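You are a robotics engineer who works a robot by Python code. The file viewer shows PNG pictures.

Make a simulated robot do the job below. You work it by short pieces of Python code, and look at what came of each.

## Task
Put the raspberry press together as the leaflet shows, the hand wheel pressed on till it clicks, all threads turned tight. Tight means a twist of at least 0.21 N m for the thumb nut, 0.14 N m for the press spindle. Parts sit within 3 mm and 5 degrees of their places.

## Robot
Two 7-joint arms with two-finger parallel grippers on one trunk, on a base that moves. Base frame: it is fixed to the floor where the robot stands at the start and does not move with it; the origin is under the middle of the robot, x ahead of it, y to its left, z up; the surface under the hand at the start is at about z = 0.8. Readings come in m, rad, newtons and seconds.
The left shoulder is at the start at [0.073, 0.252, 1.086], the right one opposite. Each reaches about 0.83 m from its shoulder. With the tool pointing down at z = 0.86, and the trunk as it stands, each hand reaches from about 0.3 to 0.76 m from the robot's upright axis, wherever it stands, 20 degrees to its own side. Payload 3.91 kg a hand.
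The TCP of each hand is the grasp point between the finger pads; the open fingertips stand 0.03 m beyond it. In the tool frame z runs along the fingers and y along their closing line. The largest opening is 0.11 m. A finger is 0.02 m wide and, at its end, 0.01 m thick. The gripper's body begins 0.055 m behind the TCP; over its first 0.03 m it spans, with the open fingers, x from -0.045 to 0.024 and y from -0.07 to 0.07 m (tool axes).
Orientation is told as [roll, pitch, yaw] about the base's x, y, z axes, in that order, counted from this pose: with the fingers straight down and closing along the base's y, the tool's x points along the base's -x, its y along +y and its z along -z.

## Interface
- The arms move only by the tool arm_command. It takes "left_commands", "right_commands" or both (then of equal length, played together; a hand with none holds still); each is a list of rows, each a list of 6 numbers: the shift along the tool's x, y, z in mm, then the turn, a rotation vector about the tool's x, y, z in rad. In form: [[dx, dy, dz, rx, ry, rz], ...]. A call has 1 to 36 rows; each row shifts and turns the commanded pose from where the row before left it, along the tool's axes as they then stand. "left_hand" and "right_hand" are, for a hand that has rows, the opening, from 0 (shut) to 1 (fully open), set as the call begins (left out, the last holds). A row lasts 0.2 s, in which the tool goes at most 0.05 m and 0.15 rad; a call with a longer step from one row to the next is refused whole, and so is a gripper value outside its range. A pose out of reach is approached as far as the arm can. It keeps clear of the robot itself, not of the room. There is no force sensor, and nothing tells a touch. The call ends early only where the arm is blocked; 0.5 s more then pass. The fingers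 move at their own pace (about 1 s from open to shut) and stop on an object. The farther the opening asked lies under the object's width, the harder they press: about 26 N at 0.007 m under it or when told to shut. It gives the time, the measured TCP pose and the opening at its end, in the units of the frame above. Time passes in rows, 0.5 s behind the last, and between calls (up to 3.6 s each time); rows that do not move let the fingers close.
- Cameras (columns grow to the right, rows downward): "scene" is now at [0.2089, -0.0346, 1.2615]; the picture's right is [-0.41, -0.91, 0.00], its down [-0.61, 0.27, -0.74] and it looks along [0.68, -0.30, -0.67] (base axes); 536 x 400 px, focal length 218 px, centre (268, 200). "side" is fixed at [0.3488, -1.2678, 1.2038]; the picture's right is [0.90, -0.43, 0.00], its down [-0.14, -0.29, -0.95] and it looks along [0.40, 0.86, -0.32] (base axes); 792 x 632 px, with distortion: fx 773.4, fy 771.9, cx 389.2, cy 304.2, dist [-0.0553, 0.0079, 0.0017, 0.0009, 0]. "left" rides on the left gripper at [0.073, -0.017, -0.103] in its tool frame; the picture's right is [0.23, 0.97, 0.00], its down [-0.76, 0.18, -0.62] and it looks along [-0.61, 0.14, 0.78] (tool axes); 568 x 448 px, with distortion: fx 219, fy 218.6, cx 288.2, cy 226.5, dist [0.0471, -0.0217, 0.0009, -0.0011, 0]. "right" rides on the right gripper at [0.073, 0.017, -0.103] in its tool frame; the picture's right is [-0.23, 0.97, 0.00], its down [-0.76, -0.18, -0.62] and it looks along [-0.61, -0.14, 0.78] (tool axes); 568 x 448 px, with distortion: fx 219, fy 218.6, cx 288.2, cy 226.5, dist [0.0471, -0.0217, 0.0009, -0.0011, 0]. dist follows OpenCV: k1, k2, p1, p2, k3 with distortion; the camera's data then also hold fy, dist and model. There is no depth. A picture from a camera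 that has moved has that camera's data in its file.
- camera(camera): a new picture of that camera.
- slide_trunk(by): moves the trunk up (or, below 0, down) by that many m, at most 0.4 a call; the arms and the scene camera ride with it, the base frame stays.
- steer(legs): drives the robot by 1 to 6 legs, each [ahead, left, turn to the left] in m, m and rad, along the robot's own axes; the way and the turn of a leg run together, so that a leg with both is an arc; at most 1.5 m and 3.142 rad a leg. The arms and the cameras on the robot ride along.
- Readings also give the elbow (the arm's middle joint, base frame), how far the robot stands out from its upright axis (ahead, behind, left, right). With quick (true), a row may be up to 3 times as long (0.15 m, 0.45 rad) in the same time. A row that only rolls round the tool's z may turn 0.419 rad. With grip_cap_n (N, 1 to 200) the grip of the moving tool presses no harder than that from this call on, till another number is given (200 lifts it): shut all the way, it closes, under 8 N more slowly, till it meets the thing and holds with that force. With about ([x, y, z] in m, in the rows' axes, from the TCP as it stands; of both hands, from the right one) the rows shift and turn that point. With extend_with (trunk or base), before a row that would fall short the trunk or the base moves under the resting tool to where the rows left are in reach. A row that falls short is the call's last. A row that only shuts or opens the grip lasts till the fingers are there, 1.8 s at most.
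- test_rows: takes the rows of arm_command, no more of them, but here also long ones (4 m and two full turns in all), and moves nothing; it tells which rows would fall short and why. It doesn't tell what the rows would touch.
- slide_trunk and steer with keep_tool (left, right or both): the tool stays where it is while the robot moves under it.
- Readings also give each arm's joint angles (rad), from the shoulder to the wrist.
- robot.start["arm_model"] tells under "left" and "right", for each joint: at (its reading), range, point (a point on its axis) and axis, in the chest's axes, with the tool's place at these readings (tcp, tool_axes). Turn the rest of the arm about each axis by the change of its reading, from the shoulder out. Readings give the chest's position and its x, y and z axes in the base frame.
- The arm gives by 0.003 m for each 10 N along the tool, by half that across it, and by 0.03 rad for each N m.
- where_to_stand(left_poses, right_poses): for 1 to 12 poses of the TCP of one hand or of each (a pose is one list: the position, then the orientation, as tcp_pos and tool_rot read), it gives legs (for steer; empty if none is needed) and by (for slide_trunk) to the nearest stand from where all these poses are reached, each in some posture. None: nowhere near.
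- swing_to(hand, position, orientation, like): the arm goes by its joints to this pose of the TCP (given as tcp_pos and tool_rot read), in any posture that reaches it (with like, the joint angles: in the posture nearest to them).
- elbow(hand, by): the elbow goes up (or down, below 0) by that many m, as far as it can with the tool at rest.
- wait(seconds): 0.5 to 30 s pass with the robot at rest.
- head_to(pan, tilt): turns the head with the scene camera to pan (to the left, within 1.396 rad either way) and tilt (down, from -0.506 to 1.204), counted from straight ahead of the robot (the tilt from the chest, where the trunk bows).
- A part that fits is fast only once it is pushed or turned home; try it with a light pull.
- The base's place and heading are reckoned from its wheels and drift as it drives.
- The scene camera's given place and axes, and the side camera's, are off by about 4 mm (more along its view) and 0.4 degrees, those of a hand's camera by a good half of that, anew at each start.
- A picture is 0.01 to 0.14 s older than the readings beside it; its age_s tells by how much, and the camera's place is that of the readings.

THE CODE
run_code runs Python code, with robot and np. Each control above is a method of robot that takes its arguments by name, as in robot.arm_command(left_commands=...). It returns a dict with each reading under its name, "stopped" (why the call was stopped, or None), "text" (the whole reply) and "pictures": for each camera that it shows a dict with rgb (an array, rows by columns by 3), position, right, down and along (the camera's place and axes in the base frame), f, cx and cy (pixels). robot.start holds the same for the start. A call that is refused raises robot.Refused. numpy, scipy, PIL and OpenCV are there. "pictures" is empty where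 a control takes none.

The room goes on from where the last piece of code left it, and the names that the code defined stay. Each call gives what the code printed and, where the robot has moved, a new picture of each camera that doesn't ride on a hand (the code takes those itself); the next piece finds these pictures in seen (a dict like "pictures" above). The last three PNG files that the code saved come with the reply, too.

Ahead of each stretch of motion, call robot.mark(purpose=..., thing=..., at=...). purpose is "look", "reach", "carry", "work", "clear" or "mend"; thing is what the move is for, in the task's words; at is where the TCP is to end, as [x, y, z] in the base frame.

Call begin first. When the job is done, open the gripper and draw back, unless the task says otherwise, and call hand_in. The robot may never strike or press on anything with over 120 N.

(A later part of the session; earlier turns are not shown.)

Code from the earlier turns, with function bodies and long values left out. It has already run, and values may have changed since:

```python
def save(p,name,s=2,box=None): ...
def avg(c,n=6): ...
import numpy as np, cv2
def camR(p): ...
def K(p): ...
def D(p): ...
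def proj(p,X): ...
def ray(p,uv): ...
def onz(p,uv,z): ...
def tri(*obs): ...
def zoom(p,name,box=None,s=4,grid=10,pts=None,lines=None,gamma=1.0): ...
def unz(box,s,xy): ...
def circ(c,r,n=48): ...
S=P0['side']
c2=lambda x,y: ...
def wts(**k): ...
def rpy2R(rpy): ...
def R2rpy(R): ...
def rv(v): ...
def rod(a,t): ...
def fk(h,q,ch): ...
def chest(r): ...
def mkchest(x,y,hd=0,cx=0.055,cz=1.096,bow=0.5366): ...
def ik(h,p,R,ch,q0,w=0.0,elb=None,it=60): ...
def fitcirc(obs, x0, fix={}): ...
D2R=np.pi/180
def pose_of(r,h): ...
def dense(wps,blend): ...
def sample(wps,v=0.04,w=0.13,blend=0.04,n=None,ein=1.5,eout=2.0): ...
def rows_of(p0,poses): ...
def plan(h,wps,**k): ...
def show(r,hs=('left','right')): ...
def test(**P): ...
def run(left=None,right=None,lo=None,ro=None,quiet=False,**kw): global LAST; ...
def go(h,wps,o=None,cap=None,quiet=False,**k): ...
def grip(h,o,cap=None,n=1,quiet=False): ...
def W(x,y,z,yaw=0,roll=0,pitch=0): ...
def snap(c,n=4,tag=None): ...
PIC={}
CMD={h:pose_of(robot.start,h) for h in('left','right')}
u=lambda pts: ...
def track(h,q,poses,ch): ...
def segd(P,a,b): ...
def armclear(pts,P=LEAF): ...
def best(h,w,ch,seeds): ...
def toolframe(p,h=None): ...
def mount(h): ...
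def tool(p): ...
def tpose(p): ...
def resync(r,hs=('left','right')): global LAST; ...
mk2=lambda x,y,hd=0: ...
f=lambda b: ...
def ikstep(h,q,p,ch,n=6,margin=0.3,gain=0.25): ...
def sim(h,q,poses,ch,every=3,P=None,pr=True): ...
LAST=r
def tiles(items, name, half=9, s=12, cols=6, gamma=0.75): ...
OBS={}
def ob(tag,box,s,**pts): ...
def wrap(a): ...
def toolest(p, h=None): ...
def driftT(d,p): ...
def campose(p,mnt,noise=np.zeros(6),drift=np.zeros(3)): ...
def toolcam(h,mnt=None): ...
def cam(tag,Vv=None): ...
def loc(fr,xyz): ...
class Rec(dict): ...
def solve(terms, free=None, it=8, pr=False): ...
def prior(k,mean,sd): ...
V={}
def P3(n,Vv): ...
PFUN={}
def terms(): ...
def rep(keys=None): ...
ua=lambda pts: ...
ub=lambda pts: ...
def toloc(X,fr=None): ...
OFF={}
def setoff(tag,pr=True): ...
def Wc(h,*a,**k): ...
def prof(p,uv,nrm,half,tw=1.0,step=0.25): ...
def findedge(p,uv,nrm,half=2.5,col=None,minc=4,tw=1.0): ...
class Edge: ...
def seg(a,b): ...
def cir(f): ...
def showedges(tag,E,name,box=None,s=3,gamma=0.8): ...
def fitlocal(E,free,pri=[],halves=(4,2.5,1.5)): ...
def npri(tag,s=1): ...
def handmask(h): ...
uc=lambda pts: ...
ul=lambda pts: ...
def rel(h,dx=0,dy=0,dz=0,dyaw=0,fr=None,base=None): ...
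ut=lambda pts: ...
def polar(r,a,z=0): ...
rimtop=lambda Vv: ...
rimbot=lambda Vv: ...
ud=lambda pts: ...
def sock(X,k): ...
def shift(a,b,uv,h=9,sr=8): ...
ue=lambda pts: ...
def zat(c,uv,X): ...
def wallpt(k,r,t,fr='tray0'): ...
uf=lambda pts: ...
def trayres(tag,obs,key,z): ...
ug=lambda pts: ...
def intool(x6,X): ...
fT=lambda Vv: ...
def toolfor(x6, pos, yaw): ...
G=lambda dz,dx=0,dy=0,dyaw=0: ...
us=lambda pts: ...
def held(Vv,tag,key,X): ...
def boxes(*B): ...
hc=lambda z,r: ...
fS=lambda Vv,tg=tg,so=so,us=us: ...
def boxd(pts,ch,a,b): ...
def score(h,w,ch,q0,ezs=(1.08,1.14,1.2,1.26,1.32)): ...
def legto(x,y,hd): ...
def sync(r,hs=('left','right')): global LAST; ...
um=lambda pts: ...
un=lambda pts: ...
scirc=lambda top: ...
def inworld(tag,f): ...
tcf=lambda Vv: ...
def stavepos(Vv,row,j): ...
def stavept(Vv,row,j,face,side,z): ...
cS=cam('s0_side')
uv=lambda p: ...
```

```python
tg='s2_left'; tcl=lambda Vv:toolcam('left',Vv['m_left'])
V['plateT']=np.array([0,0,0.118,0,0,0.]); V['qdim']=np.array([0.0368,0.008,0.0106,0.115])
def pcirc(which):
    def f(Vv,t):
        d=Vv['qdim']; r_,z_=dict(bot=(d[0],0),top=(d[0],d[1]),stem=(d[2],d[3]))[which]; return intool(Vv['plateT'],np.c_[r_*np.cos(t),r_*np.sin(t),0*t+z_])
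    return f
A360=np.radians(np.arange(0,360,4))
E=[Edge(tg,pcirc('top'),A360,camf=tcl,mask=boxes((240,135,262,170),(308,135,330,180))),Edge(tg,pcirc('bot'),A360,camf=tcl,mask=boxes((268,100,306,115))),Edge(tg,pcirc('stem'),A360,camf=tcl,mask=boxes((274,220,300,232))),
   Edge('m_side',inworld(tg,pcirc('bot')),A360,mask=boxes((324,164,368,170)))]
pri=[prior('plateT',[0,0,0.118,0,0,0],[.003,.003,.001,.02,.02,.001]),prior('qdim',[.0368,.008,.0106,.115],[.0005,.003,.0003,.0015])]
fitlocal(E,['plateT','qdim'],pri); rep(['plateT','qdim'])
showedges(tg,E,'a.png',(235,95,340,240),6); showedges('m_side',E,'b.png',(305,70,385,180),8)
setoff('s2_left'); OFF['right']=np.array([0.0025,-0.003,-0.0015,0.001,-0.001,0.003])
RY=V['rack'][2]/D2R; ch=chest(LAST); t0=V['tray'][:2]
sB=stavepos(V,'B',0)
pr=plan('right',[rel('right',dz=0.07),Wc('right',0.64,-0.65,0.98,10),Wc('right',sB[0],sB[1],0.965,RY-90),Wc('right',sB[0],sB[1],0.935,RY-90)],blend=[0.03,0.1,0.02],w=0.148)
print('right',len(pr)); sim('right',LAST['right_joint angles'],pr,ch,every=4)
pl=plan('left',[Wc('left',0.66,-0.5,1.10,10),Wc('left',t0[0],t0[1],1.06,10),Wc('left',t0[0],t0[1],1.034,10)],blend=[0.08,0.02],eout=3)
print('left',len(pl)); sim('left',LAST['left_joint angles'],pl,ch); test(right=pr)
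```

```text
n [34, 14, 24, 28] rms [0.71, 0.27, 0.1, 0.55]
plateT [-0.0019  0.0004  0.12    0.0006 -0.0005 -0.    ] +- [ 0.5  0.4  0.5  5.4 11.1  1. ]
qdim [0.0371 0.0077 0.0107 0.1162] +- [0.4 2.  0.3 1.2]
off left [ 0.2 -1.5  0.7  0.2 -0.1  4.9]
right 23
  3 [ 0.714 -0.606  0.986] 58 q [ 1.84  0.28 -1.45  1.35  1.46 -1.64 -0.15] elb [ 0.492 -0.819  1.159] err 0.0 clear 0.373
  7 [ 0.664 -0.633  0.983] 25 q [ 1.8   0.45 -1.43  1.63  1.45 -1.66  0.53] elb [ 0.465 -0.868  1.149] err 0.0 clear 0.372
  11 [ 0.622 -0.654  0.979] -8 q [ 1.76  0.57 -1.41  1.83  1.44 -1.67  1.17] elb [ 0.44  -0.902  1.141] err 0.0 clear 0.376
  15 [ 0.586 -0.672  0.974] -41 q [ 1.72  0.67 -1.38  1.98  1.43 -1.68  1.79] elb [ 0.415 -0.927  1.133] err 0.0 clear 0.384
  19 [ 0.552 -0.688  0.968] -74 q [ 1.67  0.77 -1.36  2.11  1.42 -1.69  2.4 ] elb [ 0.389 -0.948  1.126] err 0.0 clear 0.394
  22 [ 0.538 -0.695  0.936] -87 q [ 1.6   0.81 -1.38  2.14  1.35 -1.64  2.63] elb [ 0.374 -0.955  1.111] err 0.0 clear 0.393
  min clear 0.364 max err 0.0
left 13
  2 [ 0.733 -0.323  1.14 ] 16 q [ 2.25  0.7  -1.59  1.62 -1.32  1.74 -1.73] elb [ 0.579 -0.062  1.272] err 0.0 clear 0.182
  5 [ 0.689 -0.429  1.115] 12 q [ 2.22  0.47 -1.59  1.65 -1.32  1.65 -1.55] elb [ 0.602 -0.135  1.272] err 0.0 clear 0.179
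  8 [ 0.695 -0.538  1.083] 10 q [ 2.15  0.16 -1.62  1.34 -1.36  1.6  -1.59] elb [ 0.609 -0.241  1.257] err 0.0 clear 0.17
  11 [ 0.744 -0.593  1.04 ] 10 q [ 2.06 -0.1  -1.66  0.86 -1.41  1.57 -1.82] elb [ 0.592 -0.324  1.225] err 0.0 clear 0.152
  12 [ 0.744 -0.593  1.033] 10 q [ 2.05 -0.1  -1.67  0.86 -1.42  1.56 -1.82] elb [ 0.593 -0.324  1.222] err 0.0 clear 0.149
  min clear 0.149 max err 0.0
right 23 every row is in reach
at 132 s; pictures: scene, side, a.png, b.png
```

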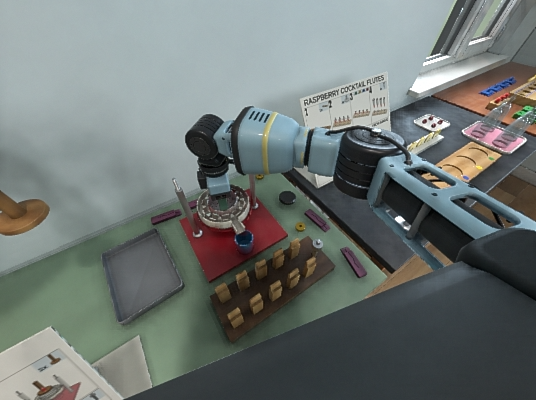

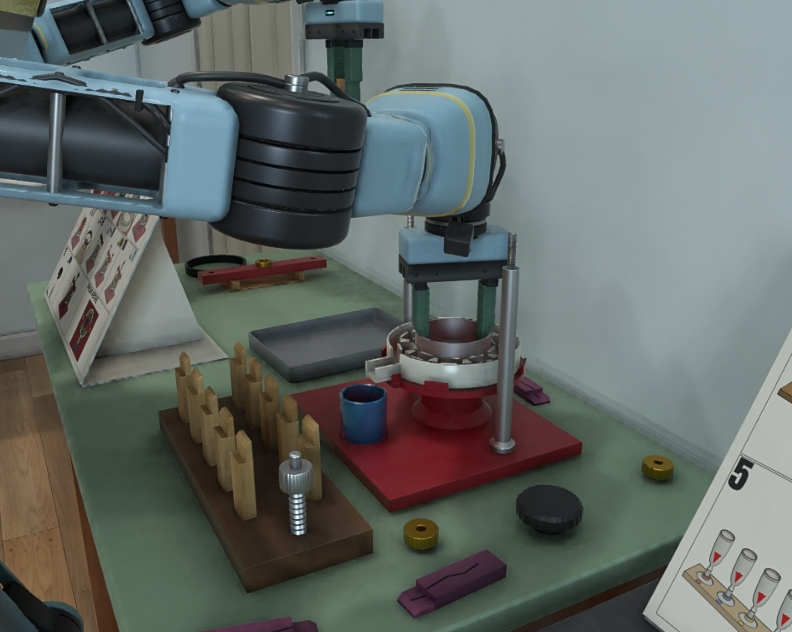

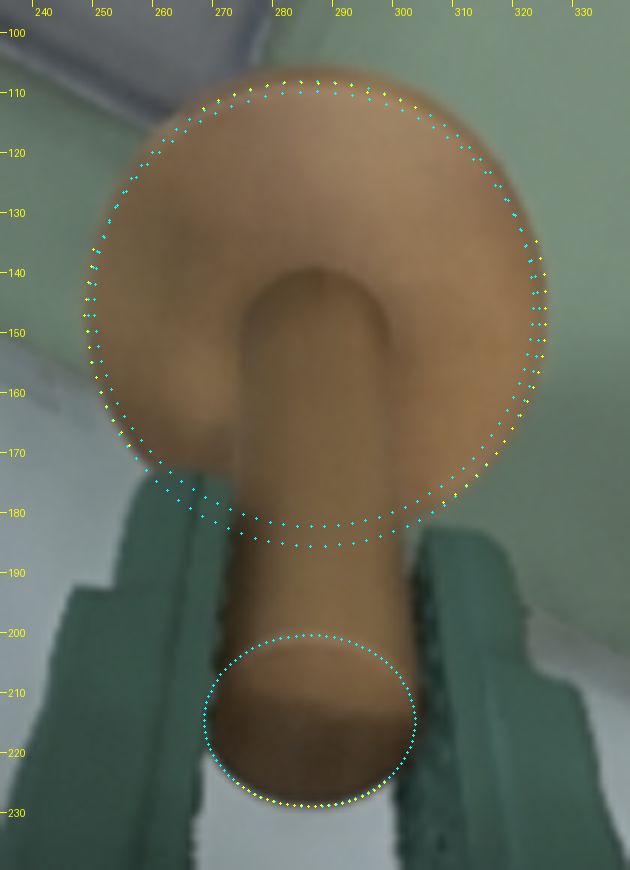

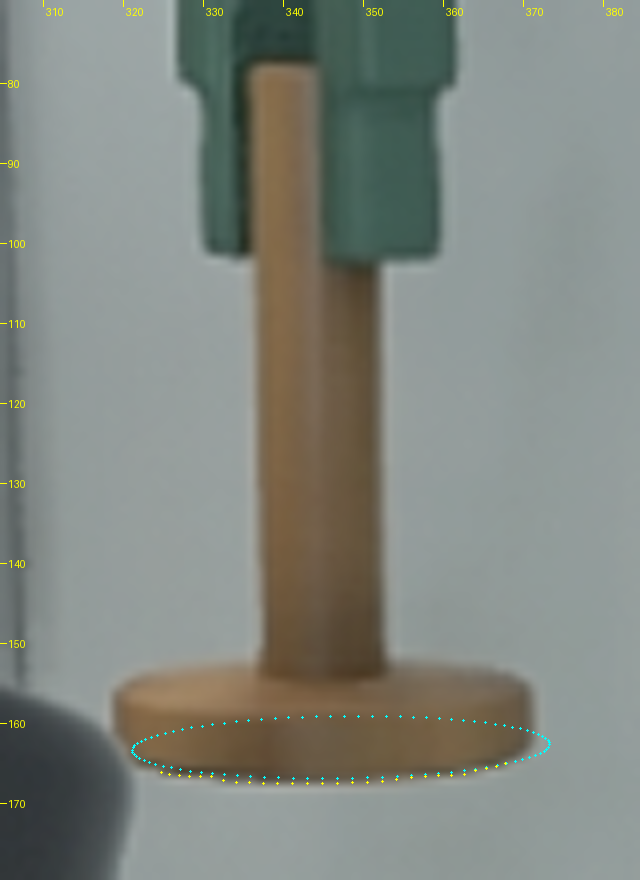

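```python
robot.mark(purpose='clear',thing='sieve',at=[float(x) for x in pr[-1][:3]])
grip('right',0.03,quiet=True)
pl=plan('left',[Wc('left',0.655,-0.5,1.10,10),Wc('left',t0[0]-0.001,t0[1],1.065,10),Wc('left',t0[0]-0.001,t0[1],1.036,10)],blend=[0.08,0.02],eout=3,v=0.032)
pl=np.r_[np.repeat(CMD['left'][None],len(pr)-len(pl)+2,0),pl]
robot.mark(purpose='carry',thing='pressing plate',at=[float(x) for x in pl[-1][:3]])
r=run(left=pl,right=pr)
for c_ in ('left','right','side','scene'): snap(c_,tag='v_'+c_)
zoom(PIC['v_left'],'a.png',(170,30,410,250),6,10,gamma=0.9);zoom(PIC['v_side'],'b.png',(380,180,530,400),6,10,gamma=0.8);zoom(PIC['v_right'],'c.png',None,2.7,50,gamma=0.8)
```

```text
left tcp [ 0.7435 -0.5919  1.0334] rpy [ 0.23 -0.06  9.68] err mm [ 0.9  1.4 -1.9] mrad [ 4. -1. -1.] open 0.0211 q [ 2.03 -0.1  -1.62  0.86 -1.47  1.58 -1.82] elb [0.5927, -0.3238, 1.2166]
right tcp [ 0.5395 -0.6944  0.937 ] rpy [  0.     0.06 -87.55] err mm [1.1 0.2 0.5] mrad [ 1.  0. -2.] open 0.0301 q [ 1.6   0.81 -1.38  2.14  1.35 -1.65  2.63] elb [0.3751, -0.9515, 1.113]
t 138.2 stopped None base [0.1848, -0.4339, -0.204] chest [0.2161, -0.4405, 1.1959] 0.368
at 138 s; pictures: scene, side, a.png, b.png, c.png
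```

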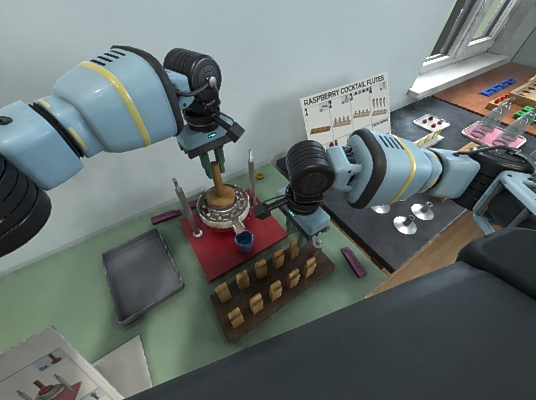

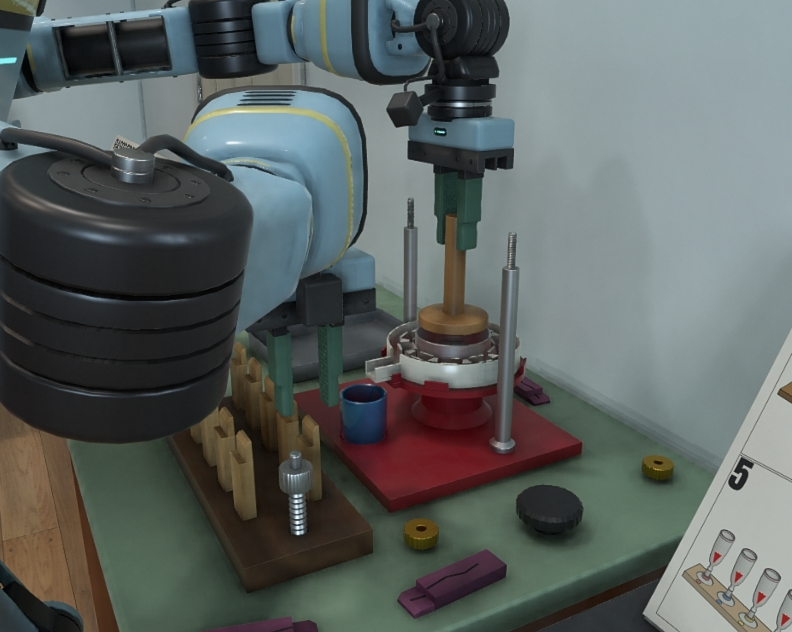

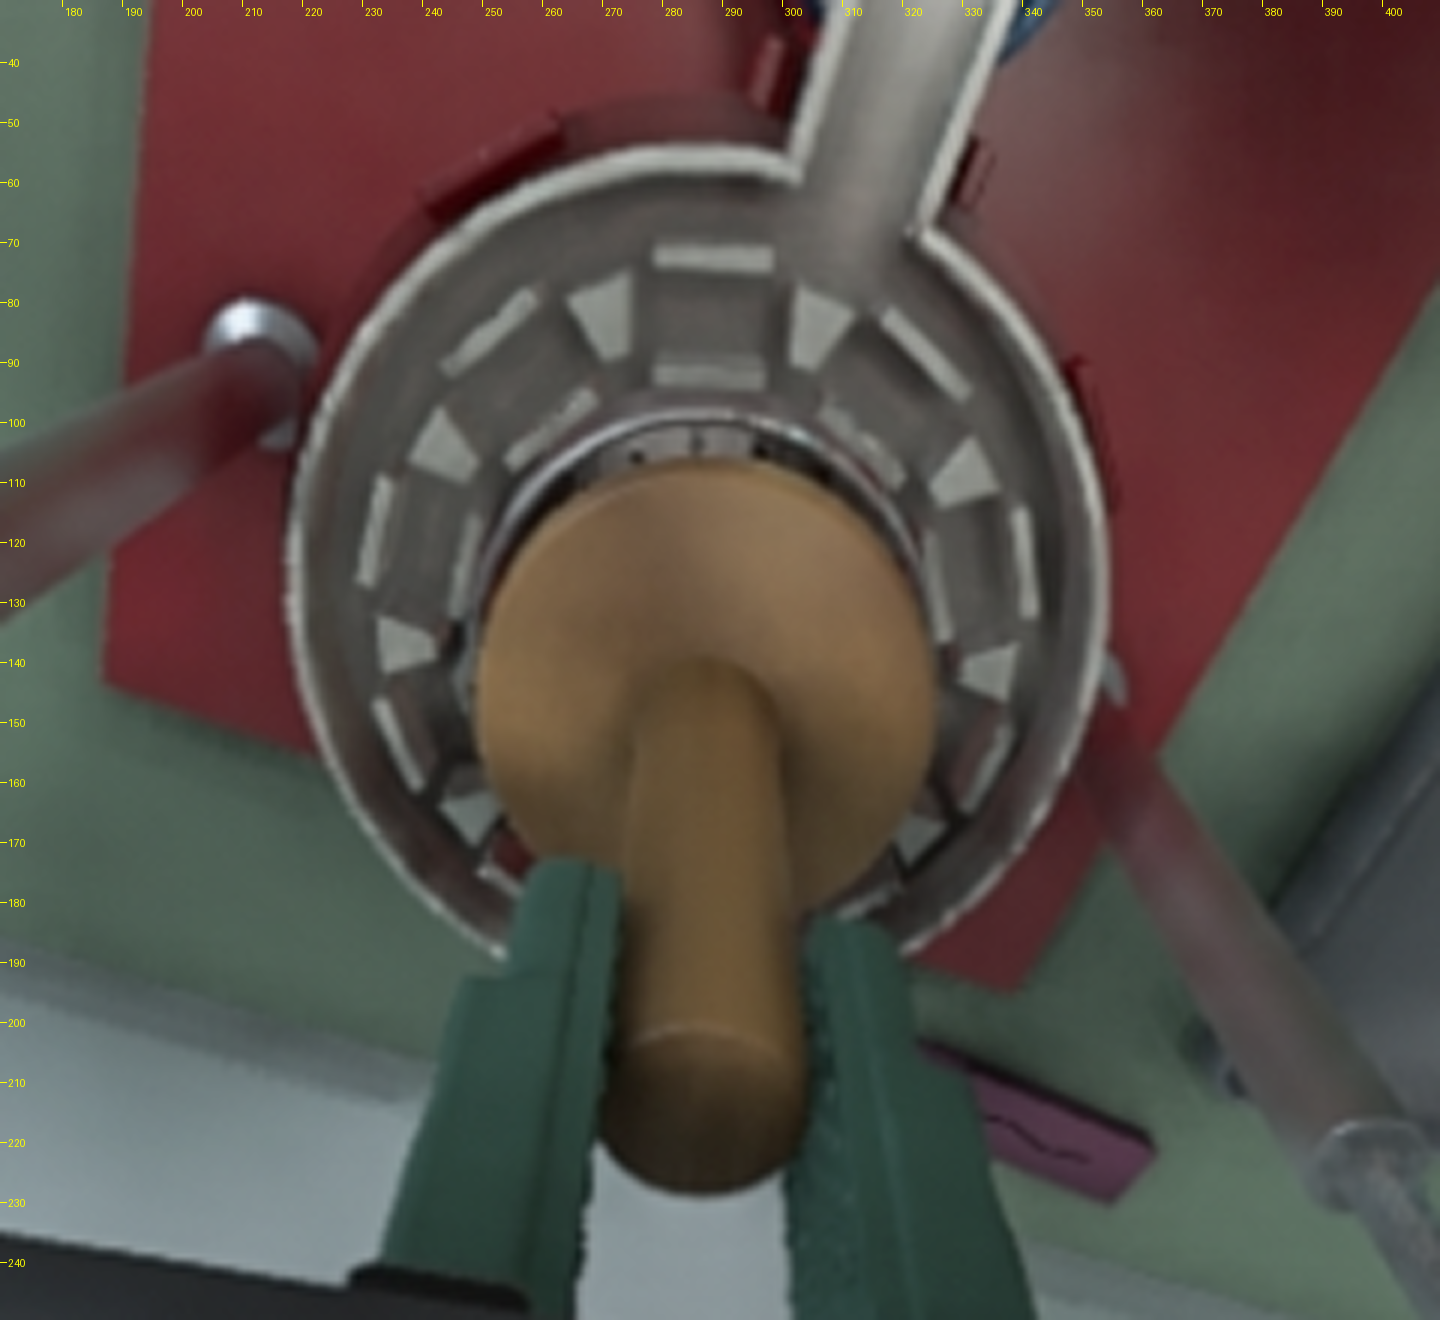

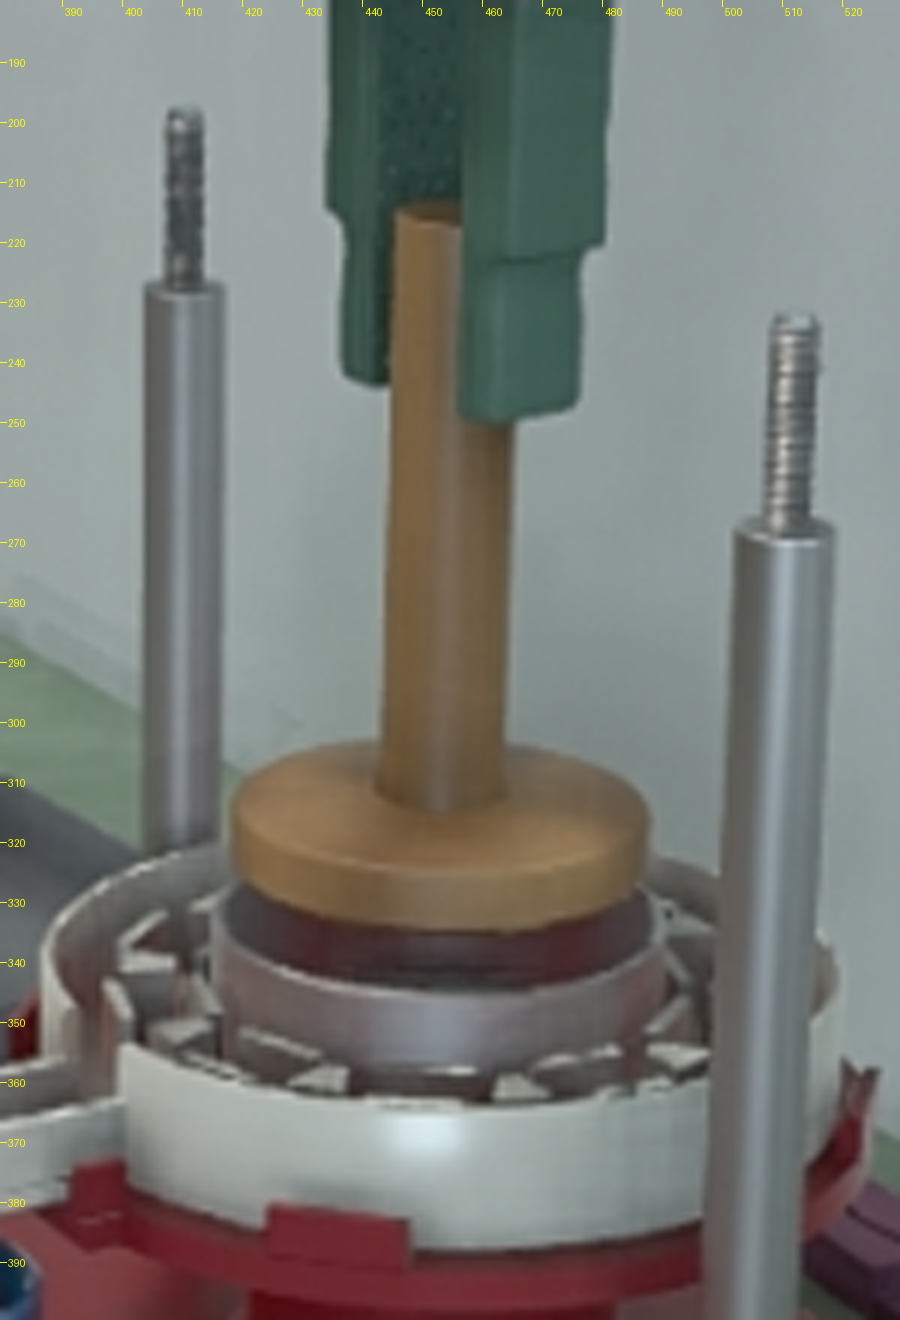

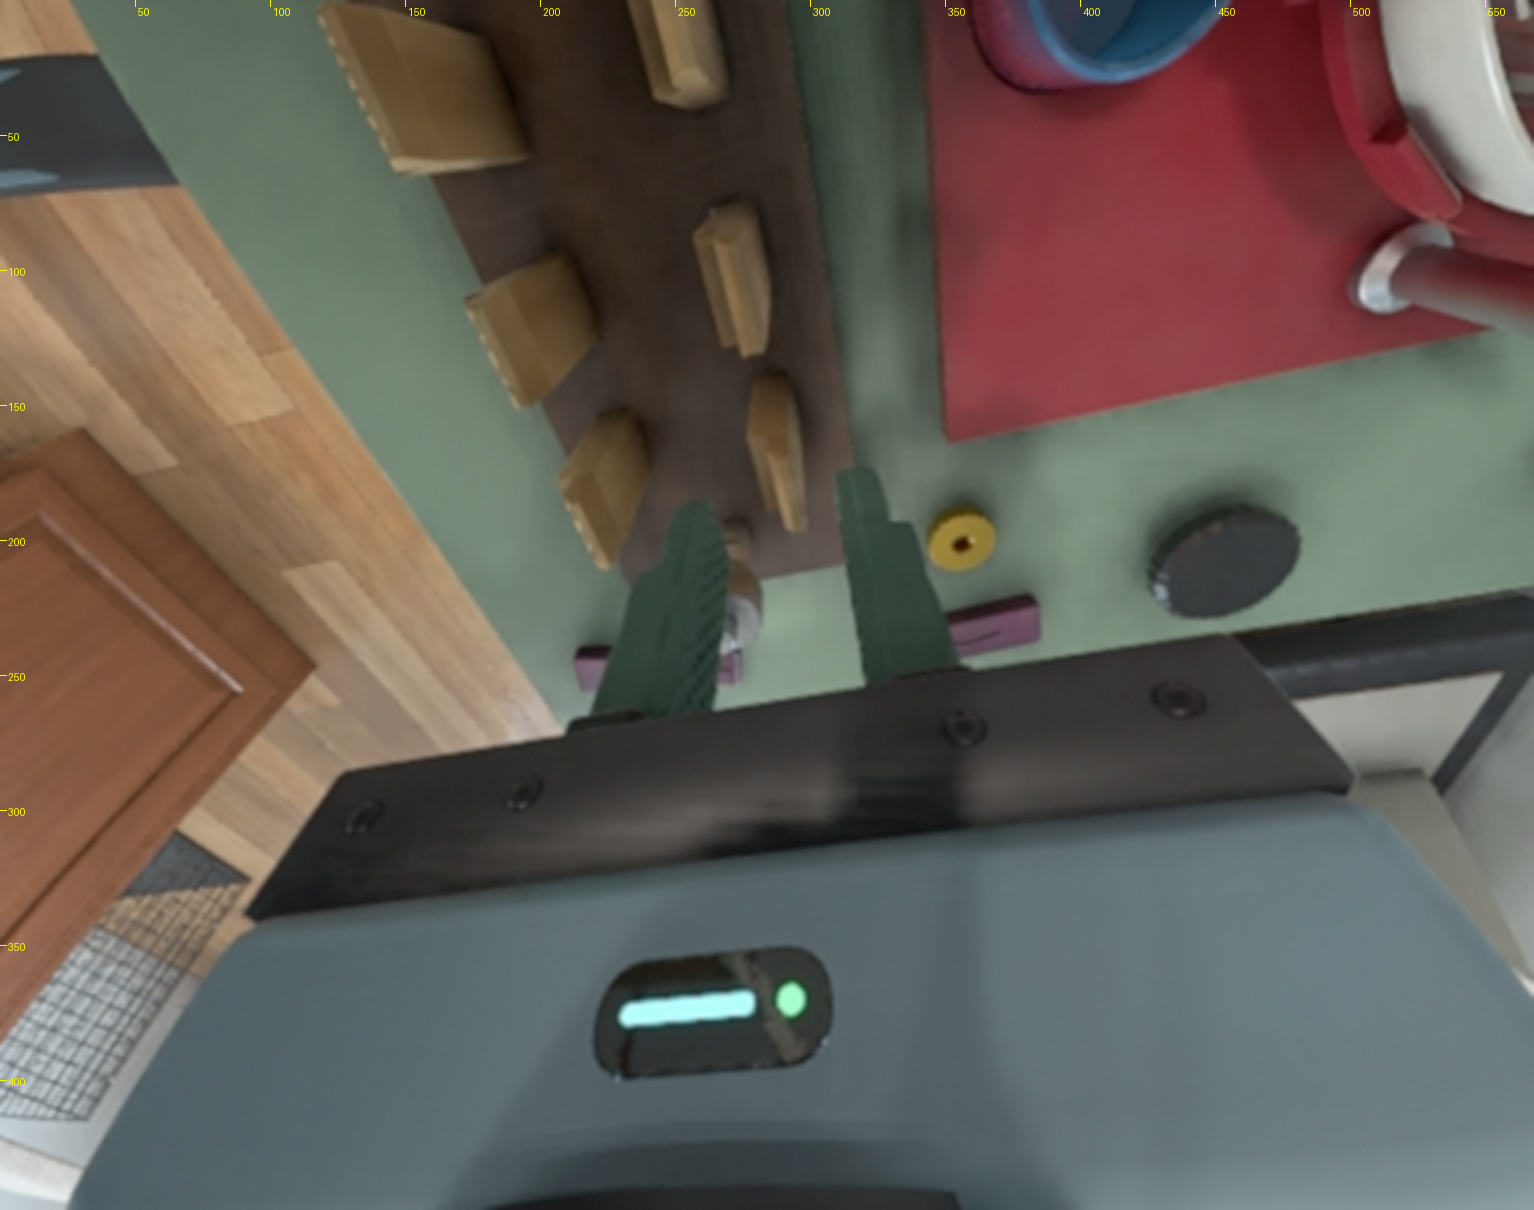

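```python
zoom(PIC['v_left'],'a.png',(170,30,370,230),5,10,gamma=0.8)
c=cam('v_side'); uv=proj(c,[0.7435,-0.595,0.92]); print(uv)
zoom(PIC['v_side'],'b.png',(uv[0]-70,uv[1]-70,uv[0]+70,uv[1]+50),8,10,gamma=0.8)
c=cam('v_right'); uv=proj(c,[0.7435,-0.595,0.92]); print(uv)
zoom(PIC['v_right'],'c.png',None,2,50,gamma=0.8)
```

```text
[453.317  319.8482]
[-1954.8874  1730.2009]
at 138 s; pictures: a.png, b.png, c.png
```

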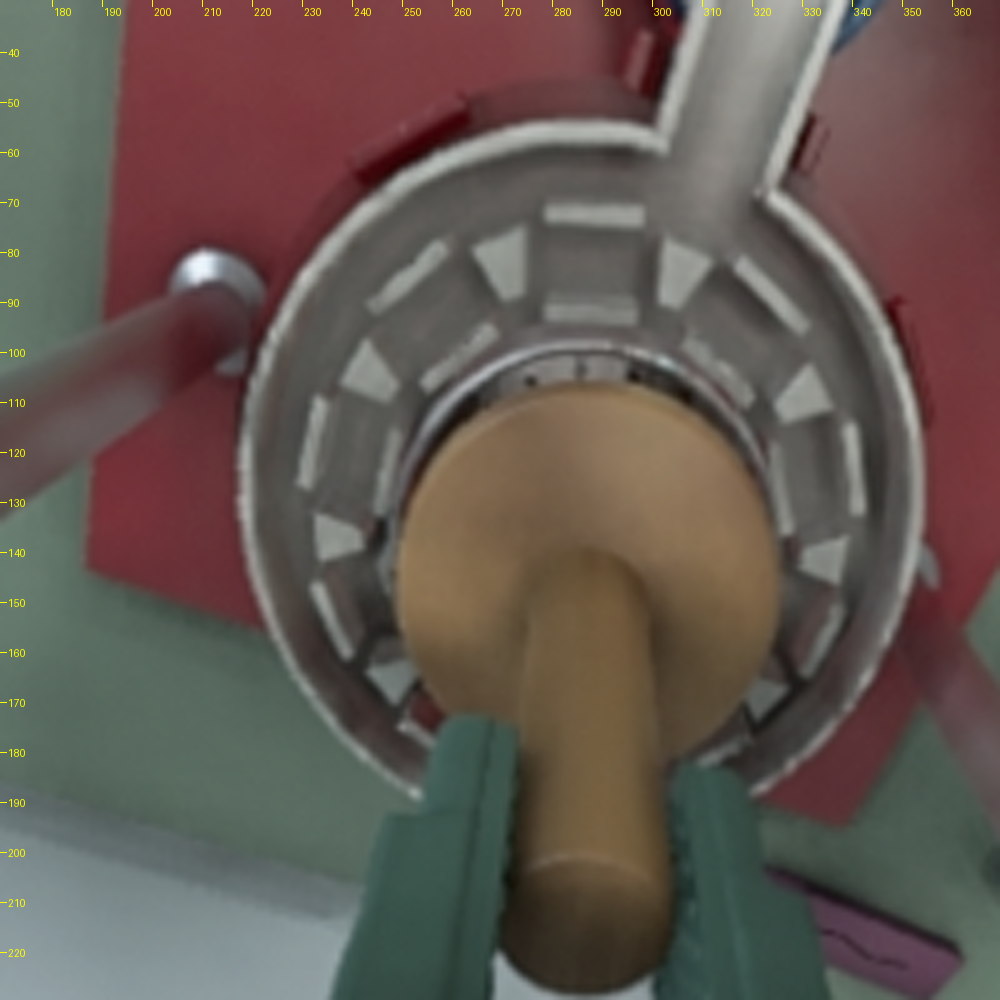

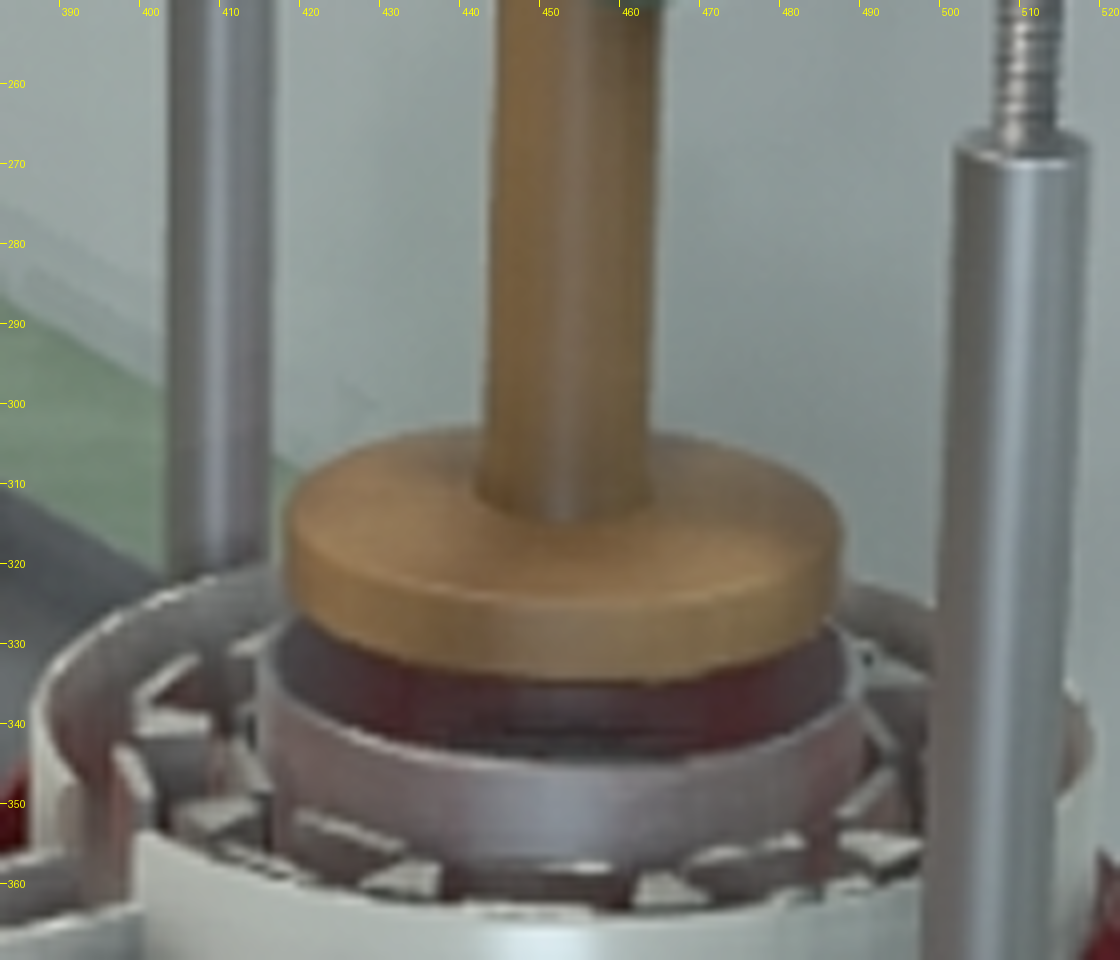

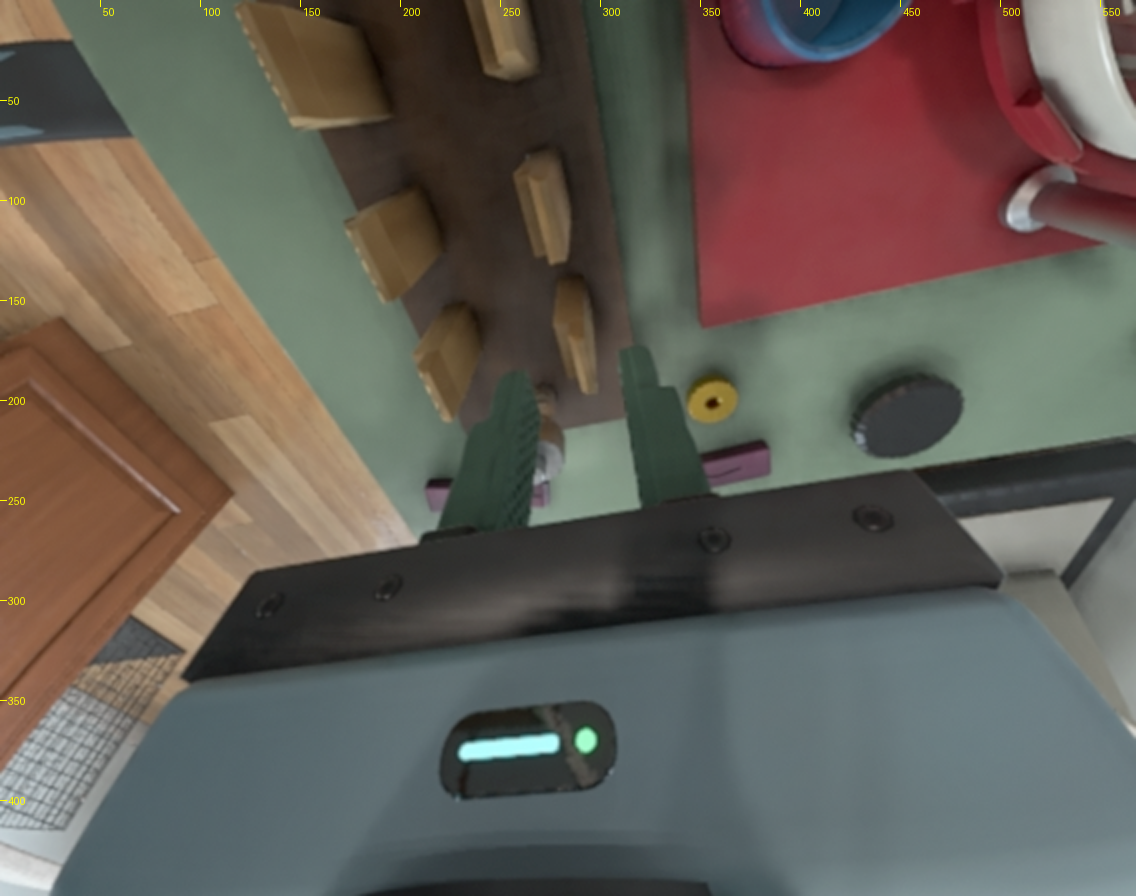

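```python
ob('v_left',(170,30),6,to9=(713,258),to0=(491,332),to1=(374,531),to2=(400,747),to8=(926,357),to7=(1025,562),ti9=(709,375),baseBR=(103,683),baseBL=(1016,995))
V['n_v_left']=np.zeros(6)
solve(terms(),free=['n_v_left'],pr=True); print(V['n_v_left']*1000)
V['disc']=np.array([0.7437,-0.5948,0.916,0.037,0.012]); V['sv']=np.array([0.7437,-0.5948,0.908,0.0403])
dt=cir(lambda Vv:(Vv['disc'][:3]+[0,0,Vv['disc'][4]],Vv['disc'][3])); db=cir(lambda Vv:(Vv['disc'][:3],Vv['disc'][3]))
so_=cir(lambda Vv:(Vv['sv'][:3],Vv['sv'][3]))
c=cam('v_left'); t=np.linspace(0,2*np.pi,73)
zoom(PIC['v_left'],'a.png',(230,80,340,190),9,10,gamma=0.8,lines=[proj(c,f(V,t)) for f in (dt,db,so_)])
c=cam('v_side')
zoom(PIC['v_side'],'b.png',(400,280,510,370),9,10,gamma=0.8,lines=[proj(c,f(V,t)) for f in (dt,db,so_)])
print(cam('v_left')['position'],cam('v_left')['tool'][0])
```

```text
cost 1077.1 n 24 unknown 6
[-1.0442  3.1798  1.2967  0.5304  0.2978 -1.9185]
[ 0.674  -0.6196  1.1401] [ 0.7441 -0.5906  1.0352]
at 138 s; pictures: a.png, b.png
```

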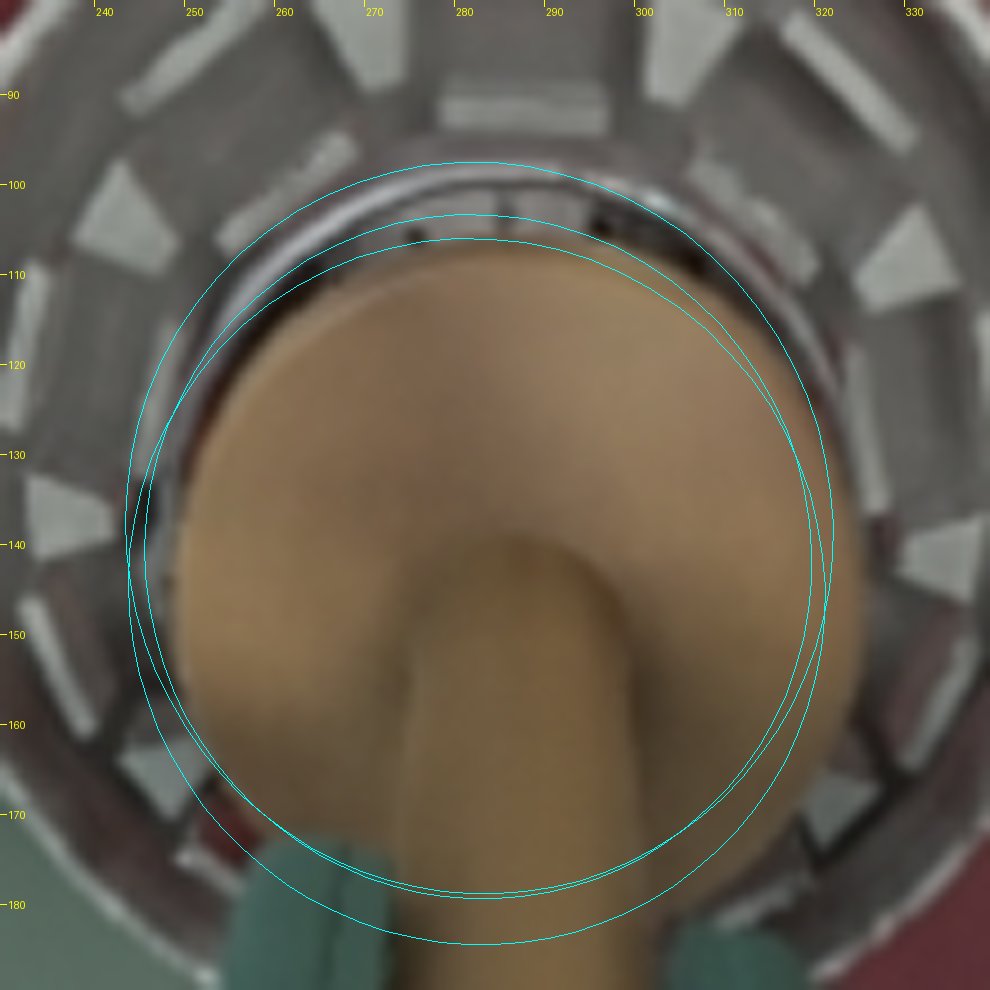

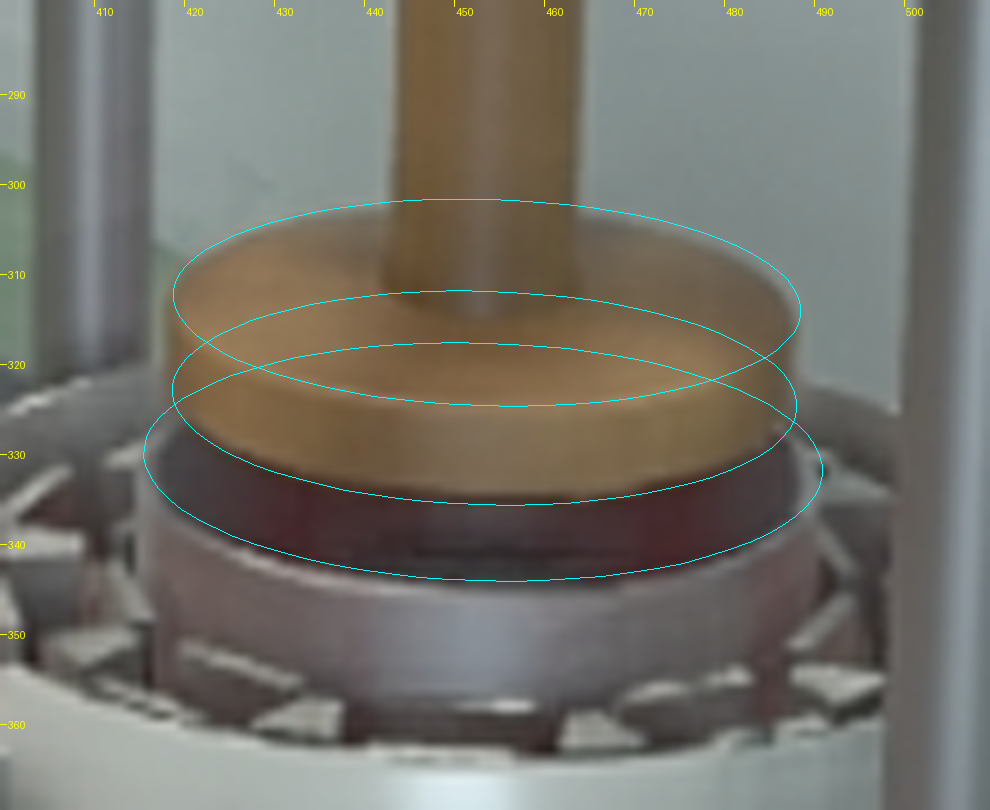

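```python
for k in [k for k in OBS if k[0]=='v_left']: del OBS[k]
ob('v_left',(170,30),6,to0=(713,258),to1=(491,332),to2=(374,531),to3=(400,747),to9=(926,357),to8=(1025,562),ti0=(709,375),baseBR=(103,683),baseBL=(1016,995))
V['n_v_left']=np.zeros(6)
solve(terms(),free=['n_v_left'],pr=True); print(V['n_v_left']*1000)
c=cam('v_left')
for k in OBS:
    if k[0]=='v_left': print(k[1],(proj(c,P3(k[1],V))-OBS[k]).round(1),end=' ')
E=[Edge('v_left',dt,np.linspace(-0.9,0.9,14)+np.pi/2+0.0,sd=.4),Edge('v_left',dt,np.linspace(-0.7,0.9,14)-np.pi/2+0.3,sd=.4),
   Edge('v_side',dt,np.linspace(-0.2,0.9,8),sd=.4),Edge('v_side',dt,np.linspace(1.7,2.8,8),sd=.4),Edge('v_side',db,np.linspace(3.1,5.4,14),sd=.4),Edge('v_side',dt,np.linspace(3.3,5.2,10),sd=.6,minc=2),
   Edge('v_left',db,np.linspace(3.0,4.0,8),sd=.4)]
fitlocal(E,['disc'],halves=(2.5,1.5,1.2)); rep(['disc'])
t=np.linspace(0,2*np.pi,73)
zoom(PIC['v_left'],'a.png',(230,80,340,190),9,10,gamma=0.8,lines=[proj(c,f(V,t)) for f in (dt,db,so_)])
c=cam('v_side')
zoom(PIC['v_side'],'b.png',(400,280,510,370),9,10,gamma=0.8,lines=[proj(c,f(V,t)) for f in (dt,db,so_)])
print(cam('v_left')['tool'][0])
```

```text
cost 7.0 n 24 unknown 6
[-0.149   0.0313  0.5783 -0.1895 -0.1387 -0.0316]
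to0 [ 0.  -0.3] to1 [-0.3  0.1] to2 [0.2 0.3] to3 [-0.1 -0.3] to9 [ 0.4 -0.4] to8 [0.2 0. ] ti0 [0.  0.5] baseBR [-0.4  0.4] baseBL [-0.3  0.1] n [11, 13, 7, 8, 14, 10, 7] rms [0.54, 0.44, 0.28, 0.44, 0.21, 0.48, 0.31]
disc [ 0.744  -0.5935  0.9167  0.0371  0.0099] +- [0.2 0.2 0.3 0.2 0.4]
[ 0.745  -0.5937  1.0345]
at 138 s; pictures: a.png, b.png
```

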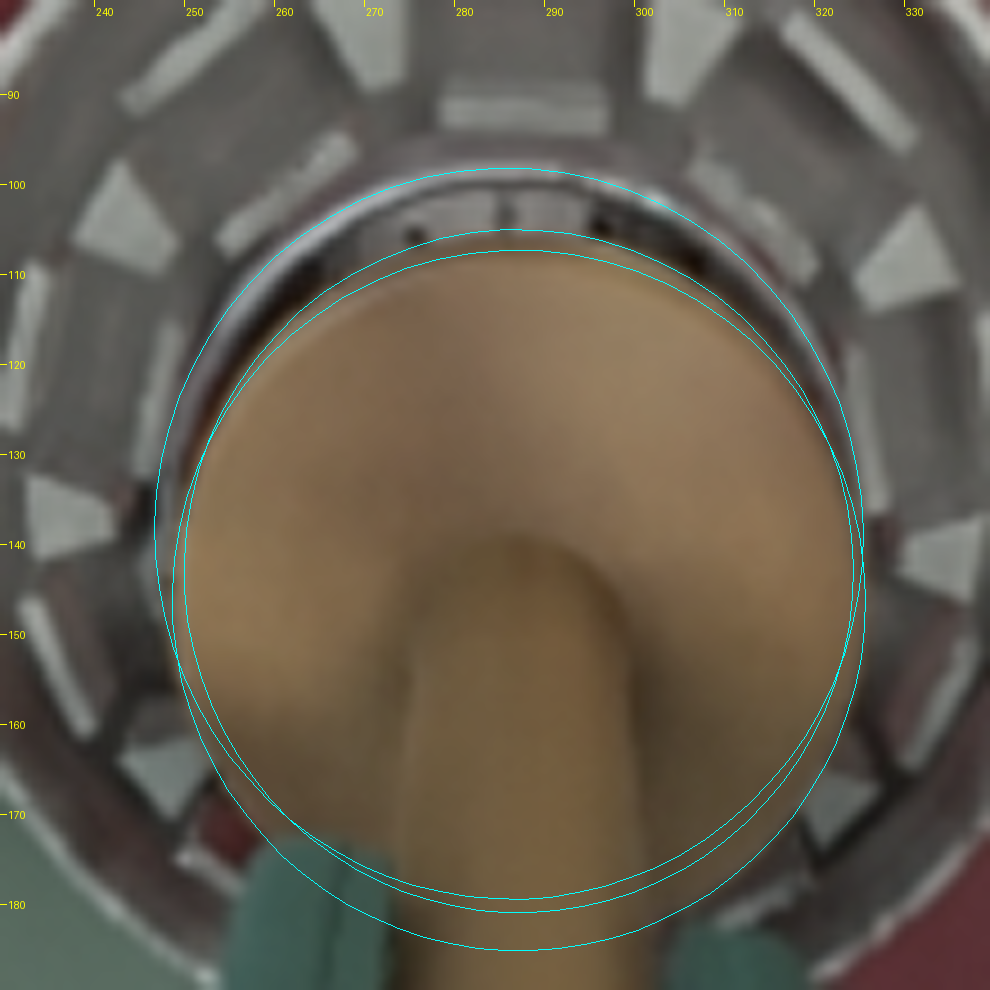

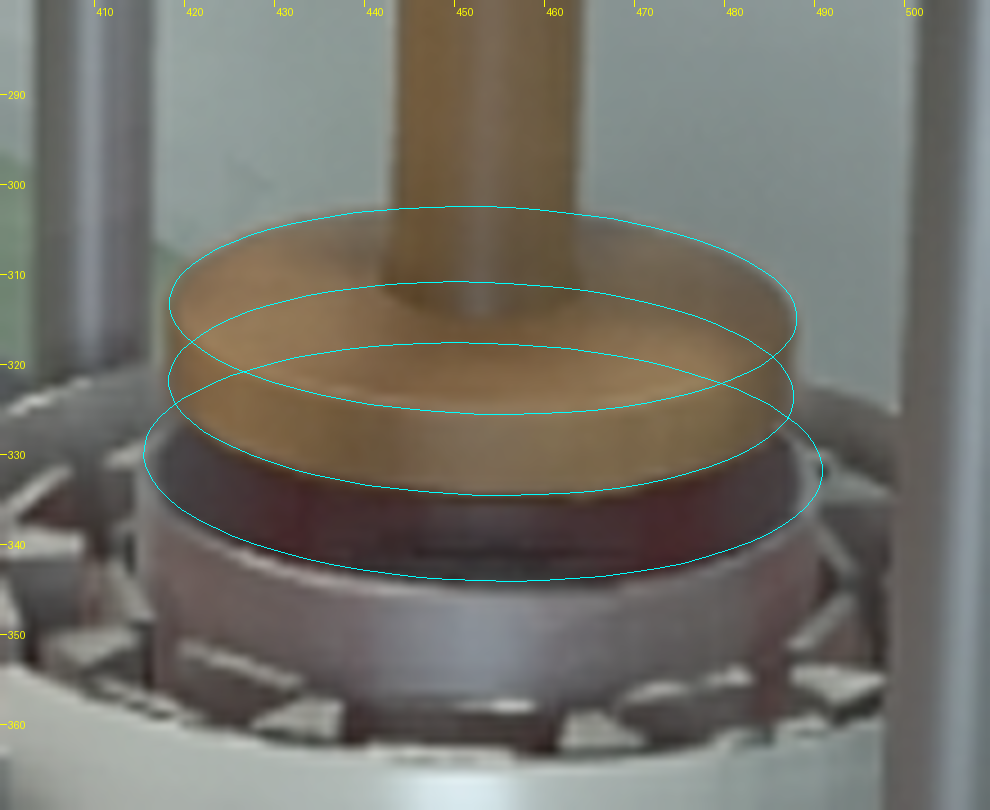

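```python
p1=rel('left',-0.0009,-0.0013,-0.004); p2=rel('left',-0.0009,-0.0013,-0.0135); p3=rel('left',-0.0009,-0.0013,-0.0355)
robot.mark(purpose='carry',thing='pressing plate',at=[float(x) for x in p3[:3]])
e0=pose_of(LAST,'left')-CMD['left']; print(e0*1000)
r=go('left',[p1,p2],v=0.006,blend=0.002)
ez=(pose_of(r,'left')-CMD['left'])[2]
if ez<0.002:
    r=go('left',[p3],v=0.008)
snap('side',tag='w_side'); zoom(PIC['w_side'],'b.png',(380,230,530,390),6,10,gamma=0.8)
```

```text
[ 0.9391  1.3915 -1.9499  4.2194 -1.1228 -0.6343]
left tcp [ 0.7412 -0.5948  1.0184] rpy [ 0.23 -0.06  9.68] err mm [-0.5 -0.2 -3.4] mrad [ 4. -1. -1.] open 0.0211 q [ 2.   -0.1  -1.63  0.87 -1.48  1.57 -1.81] elb [0.5917, -0.3262, 1.2114]
t 139.4 stopped None base [0.1848, -0.4339, -0.204] chest [0.2163, -0.4405, 1.1959] 0.368
left tcp [ 0.742  -0.5932  0.9992] rpy [ 0.23 -0.06  9.68] err mm [ 0.3  1.4 -0.6] mrad [ 4. -1. -1.] open 0.0211 q [ 1.97 -0.1  -1.65  0.87 -1.49  1.53 -1.81] elb [0.5922, -0.3245, 1.1982]
t 140.7 stopped None base [0.1848, -0.4339, -0.204] chest [0.2161, -0.4405, 1.1959] 0.368
at 141 s; pictures: scene, side, b.png
```

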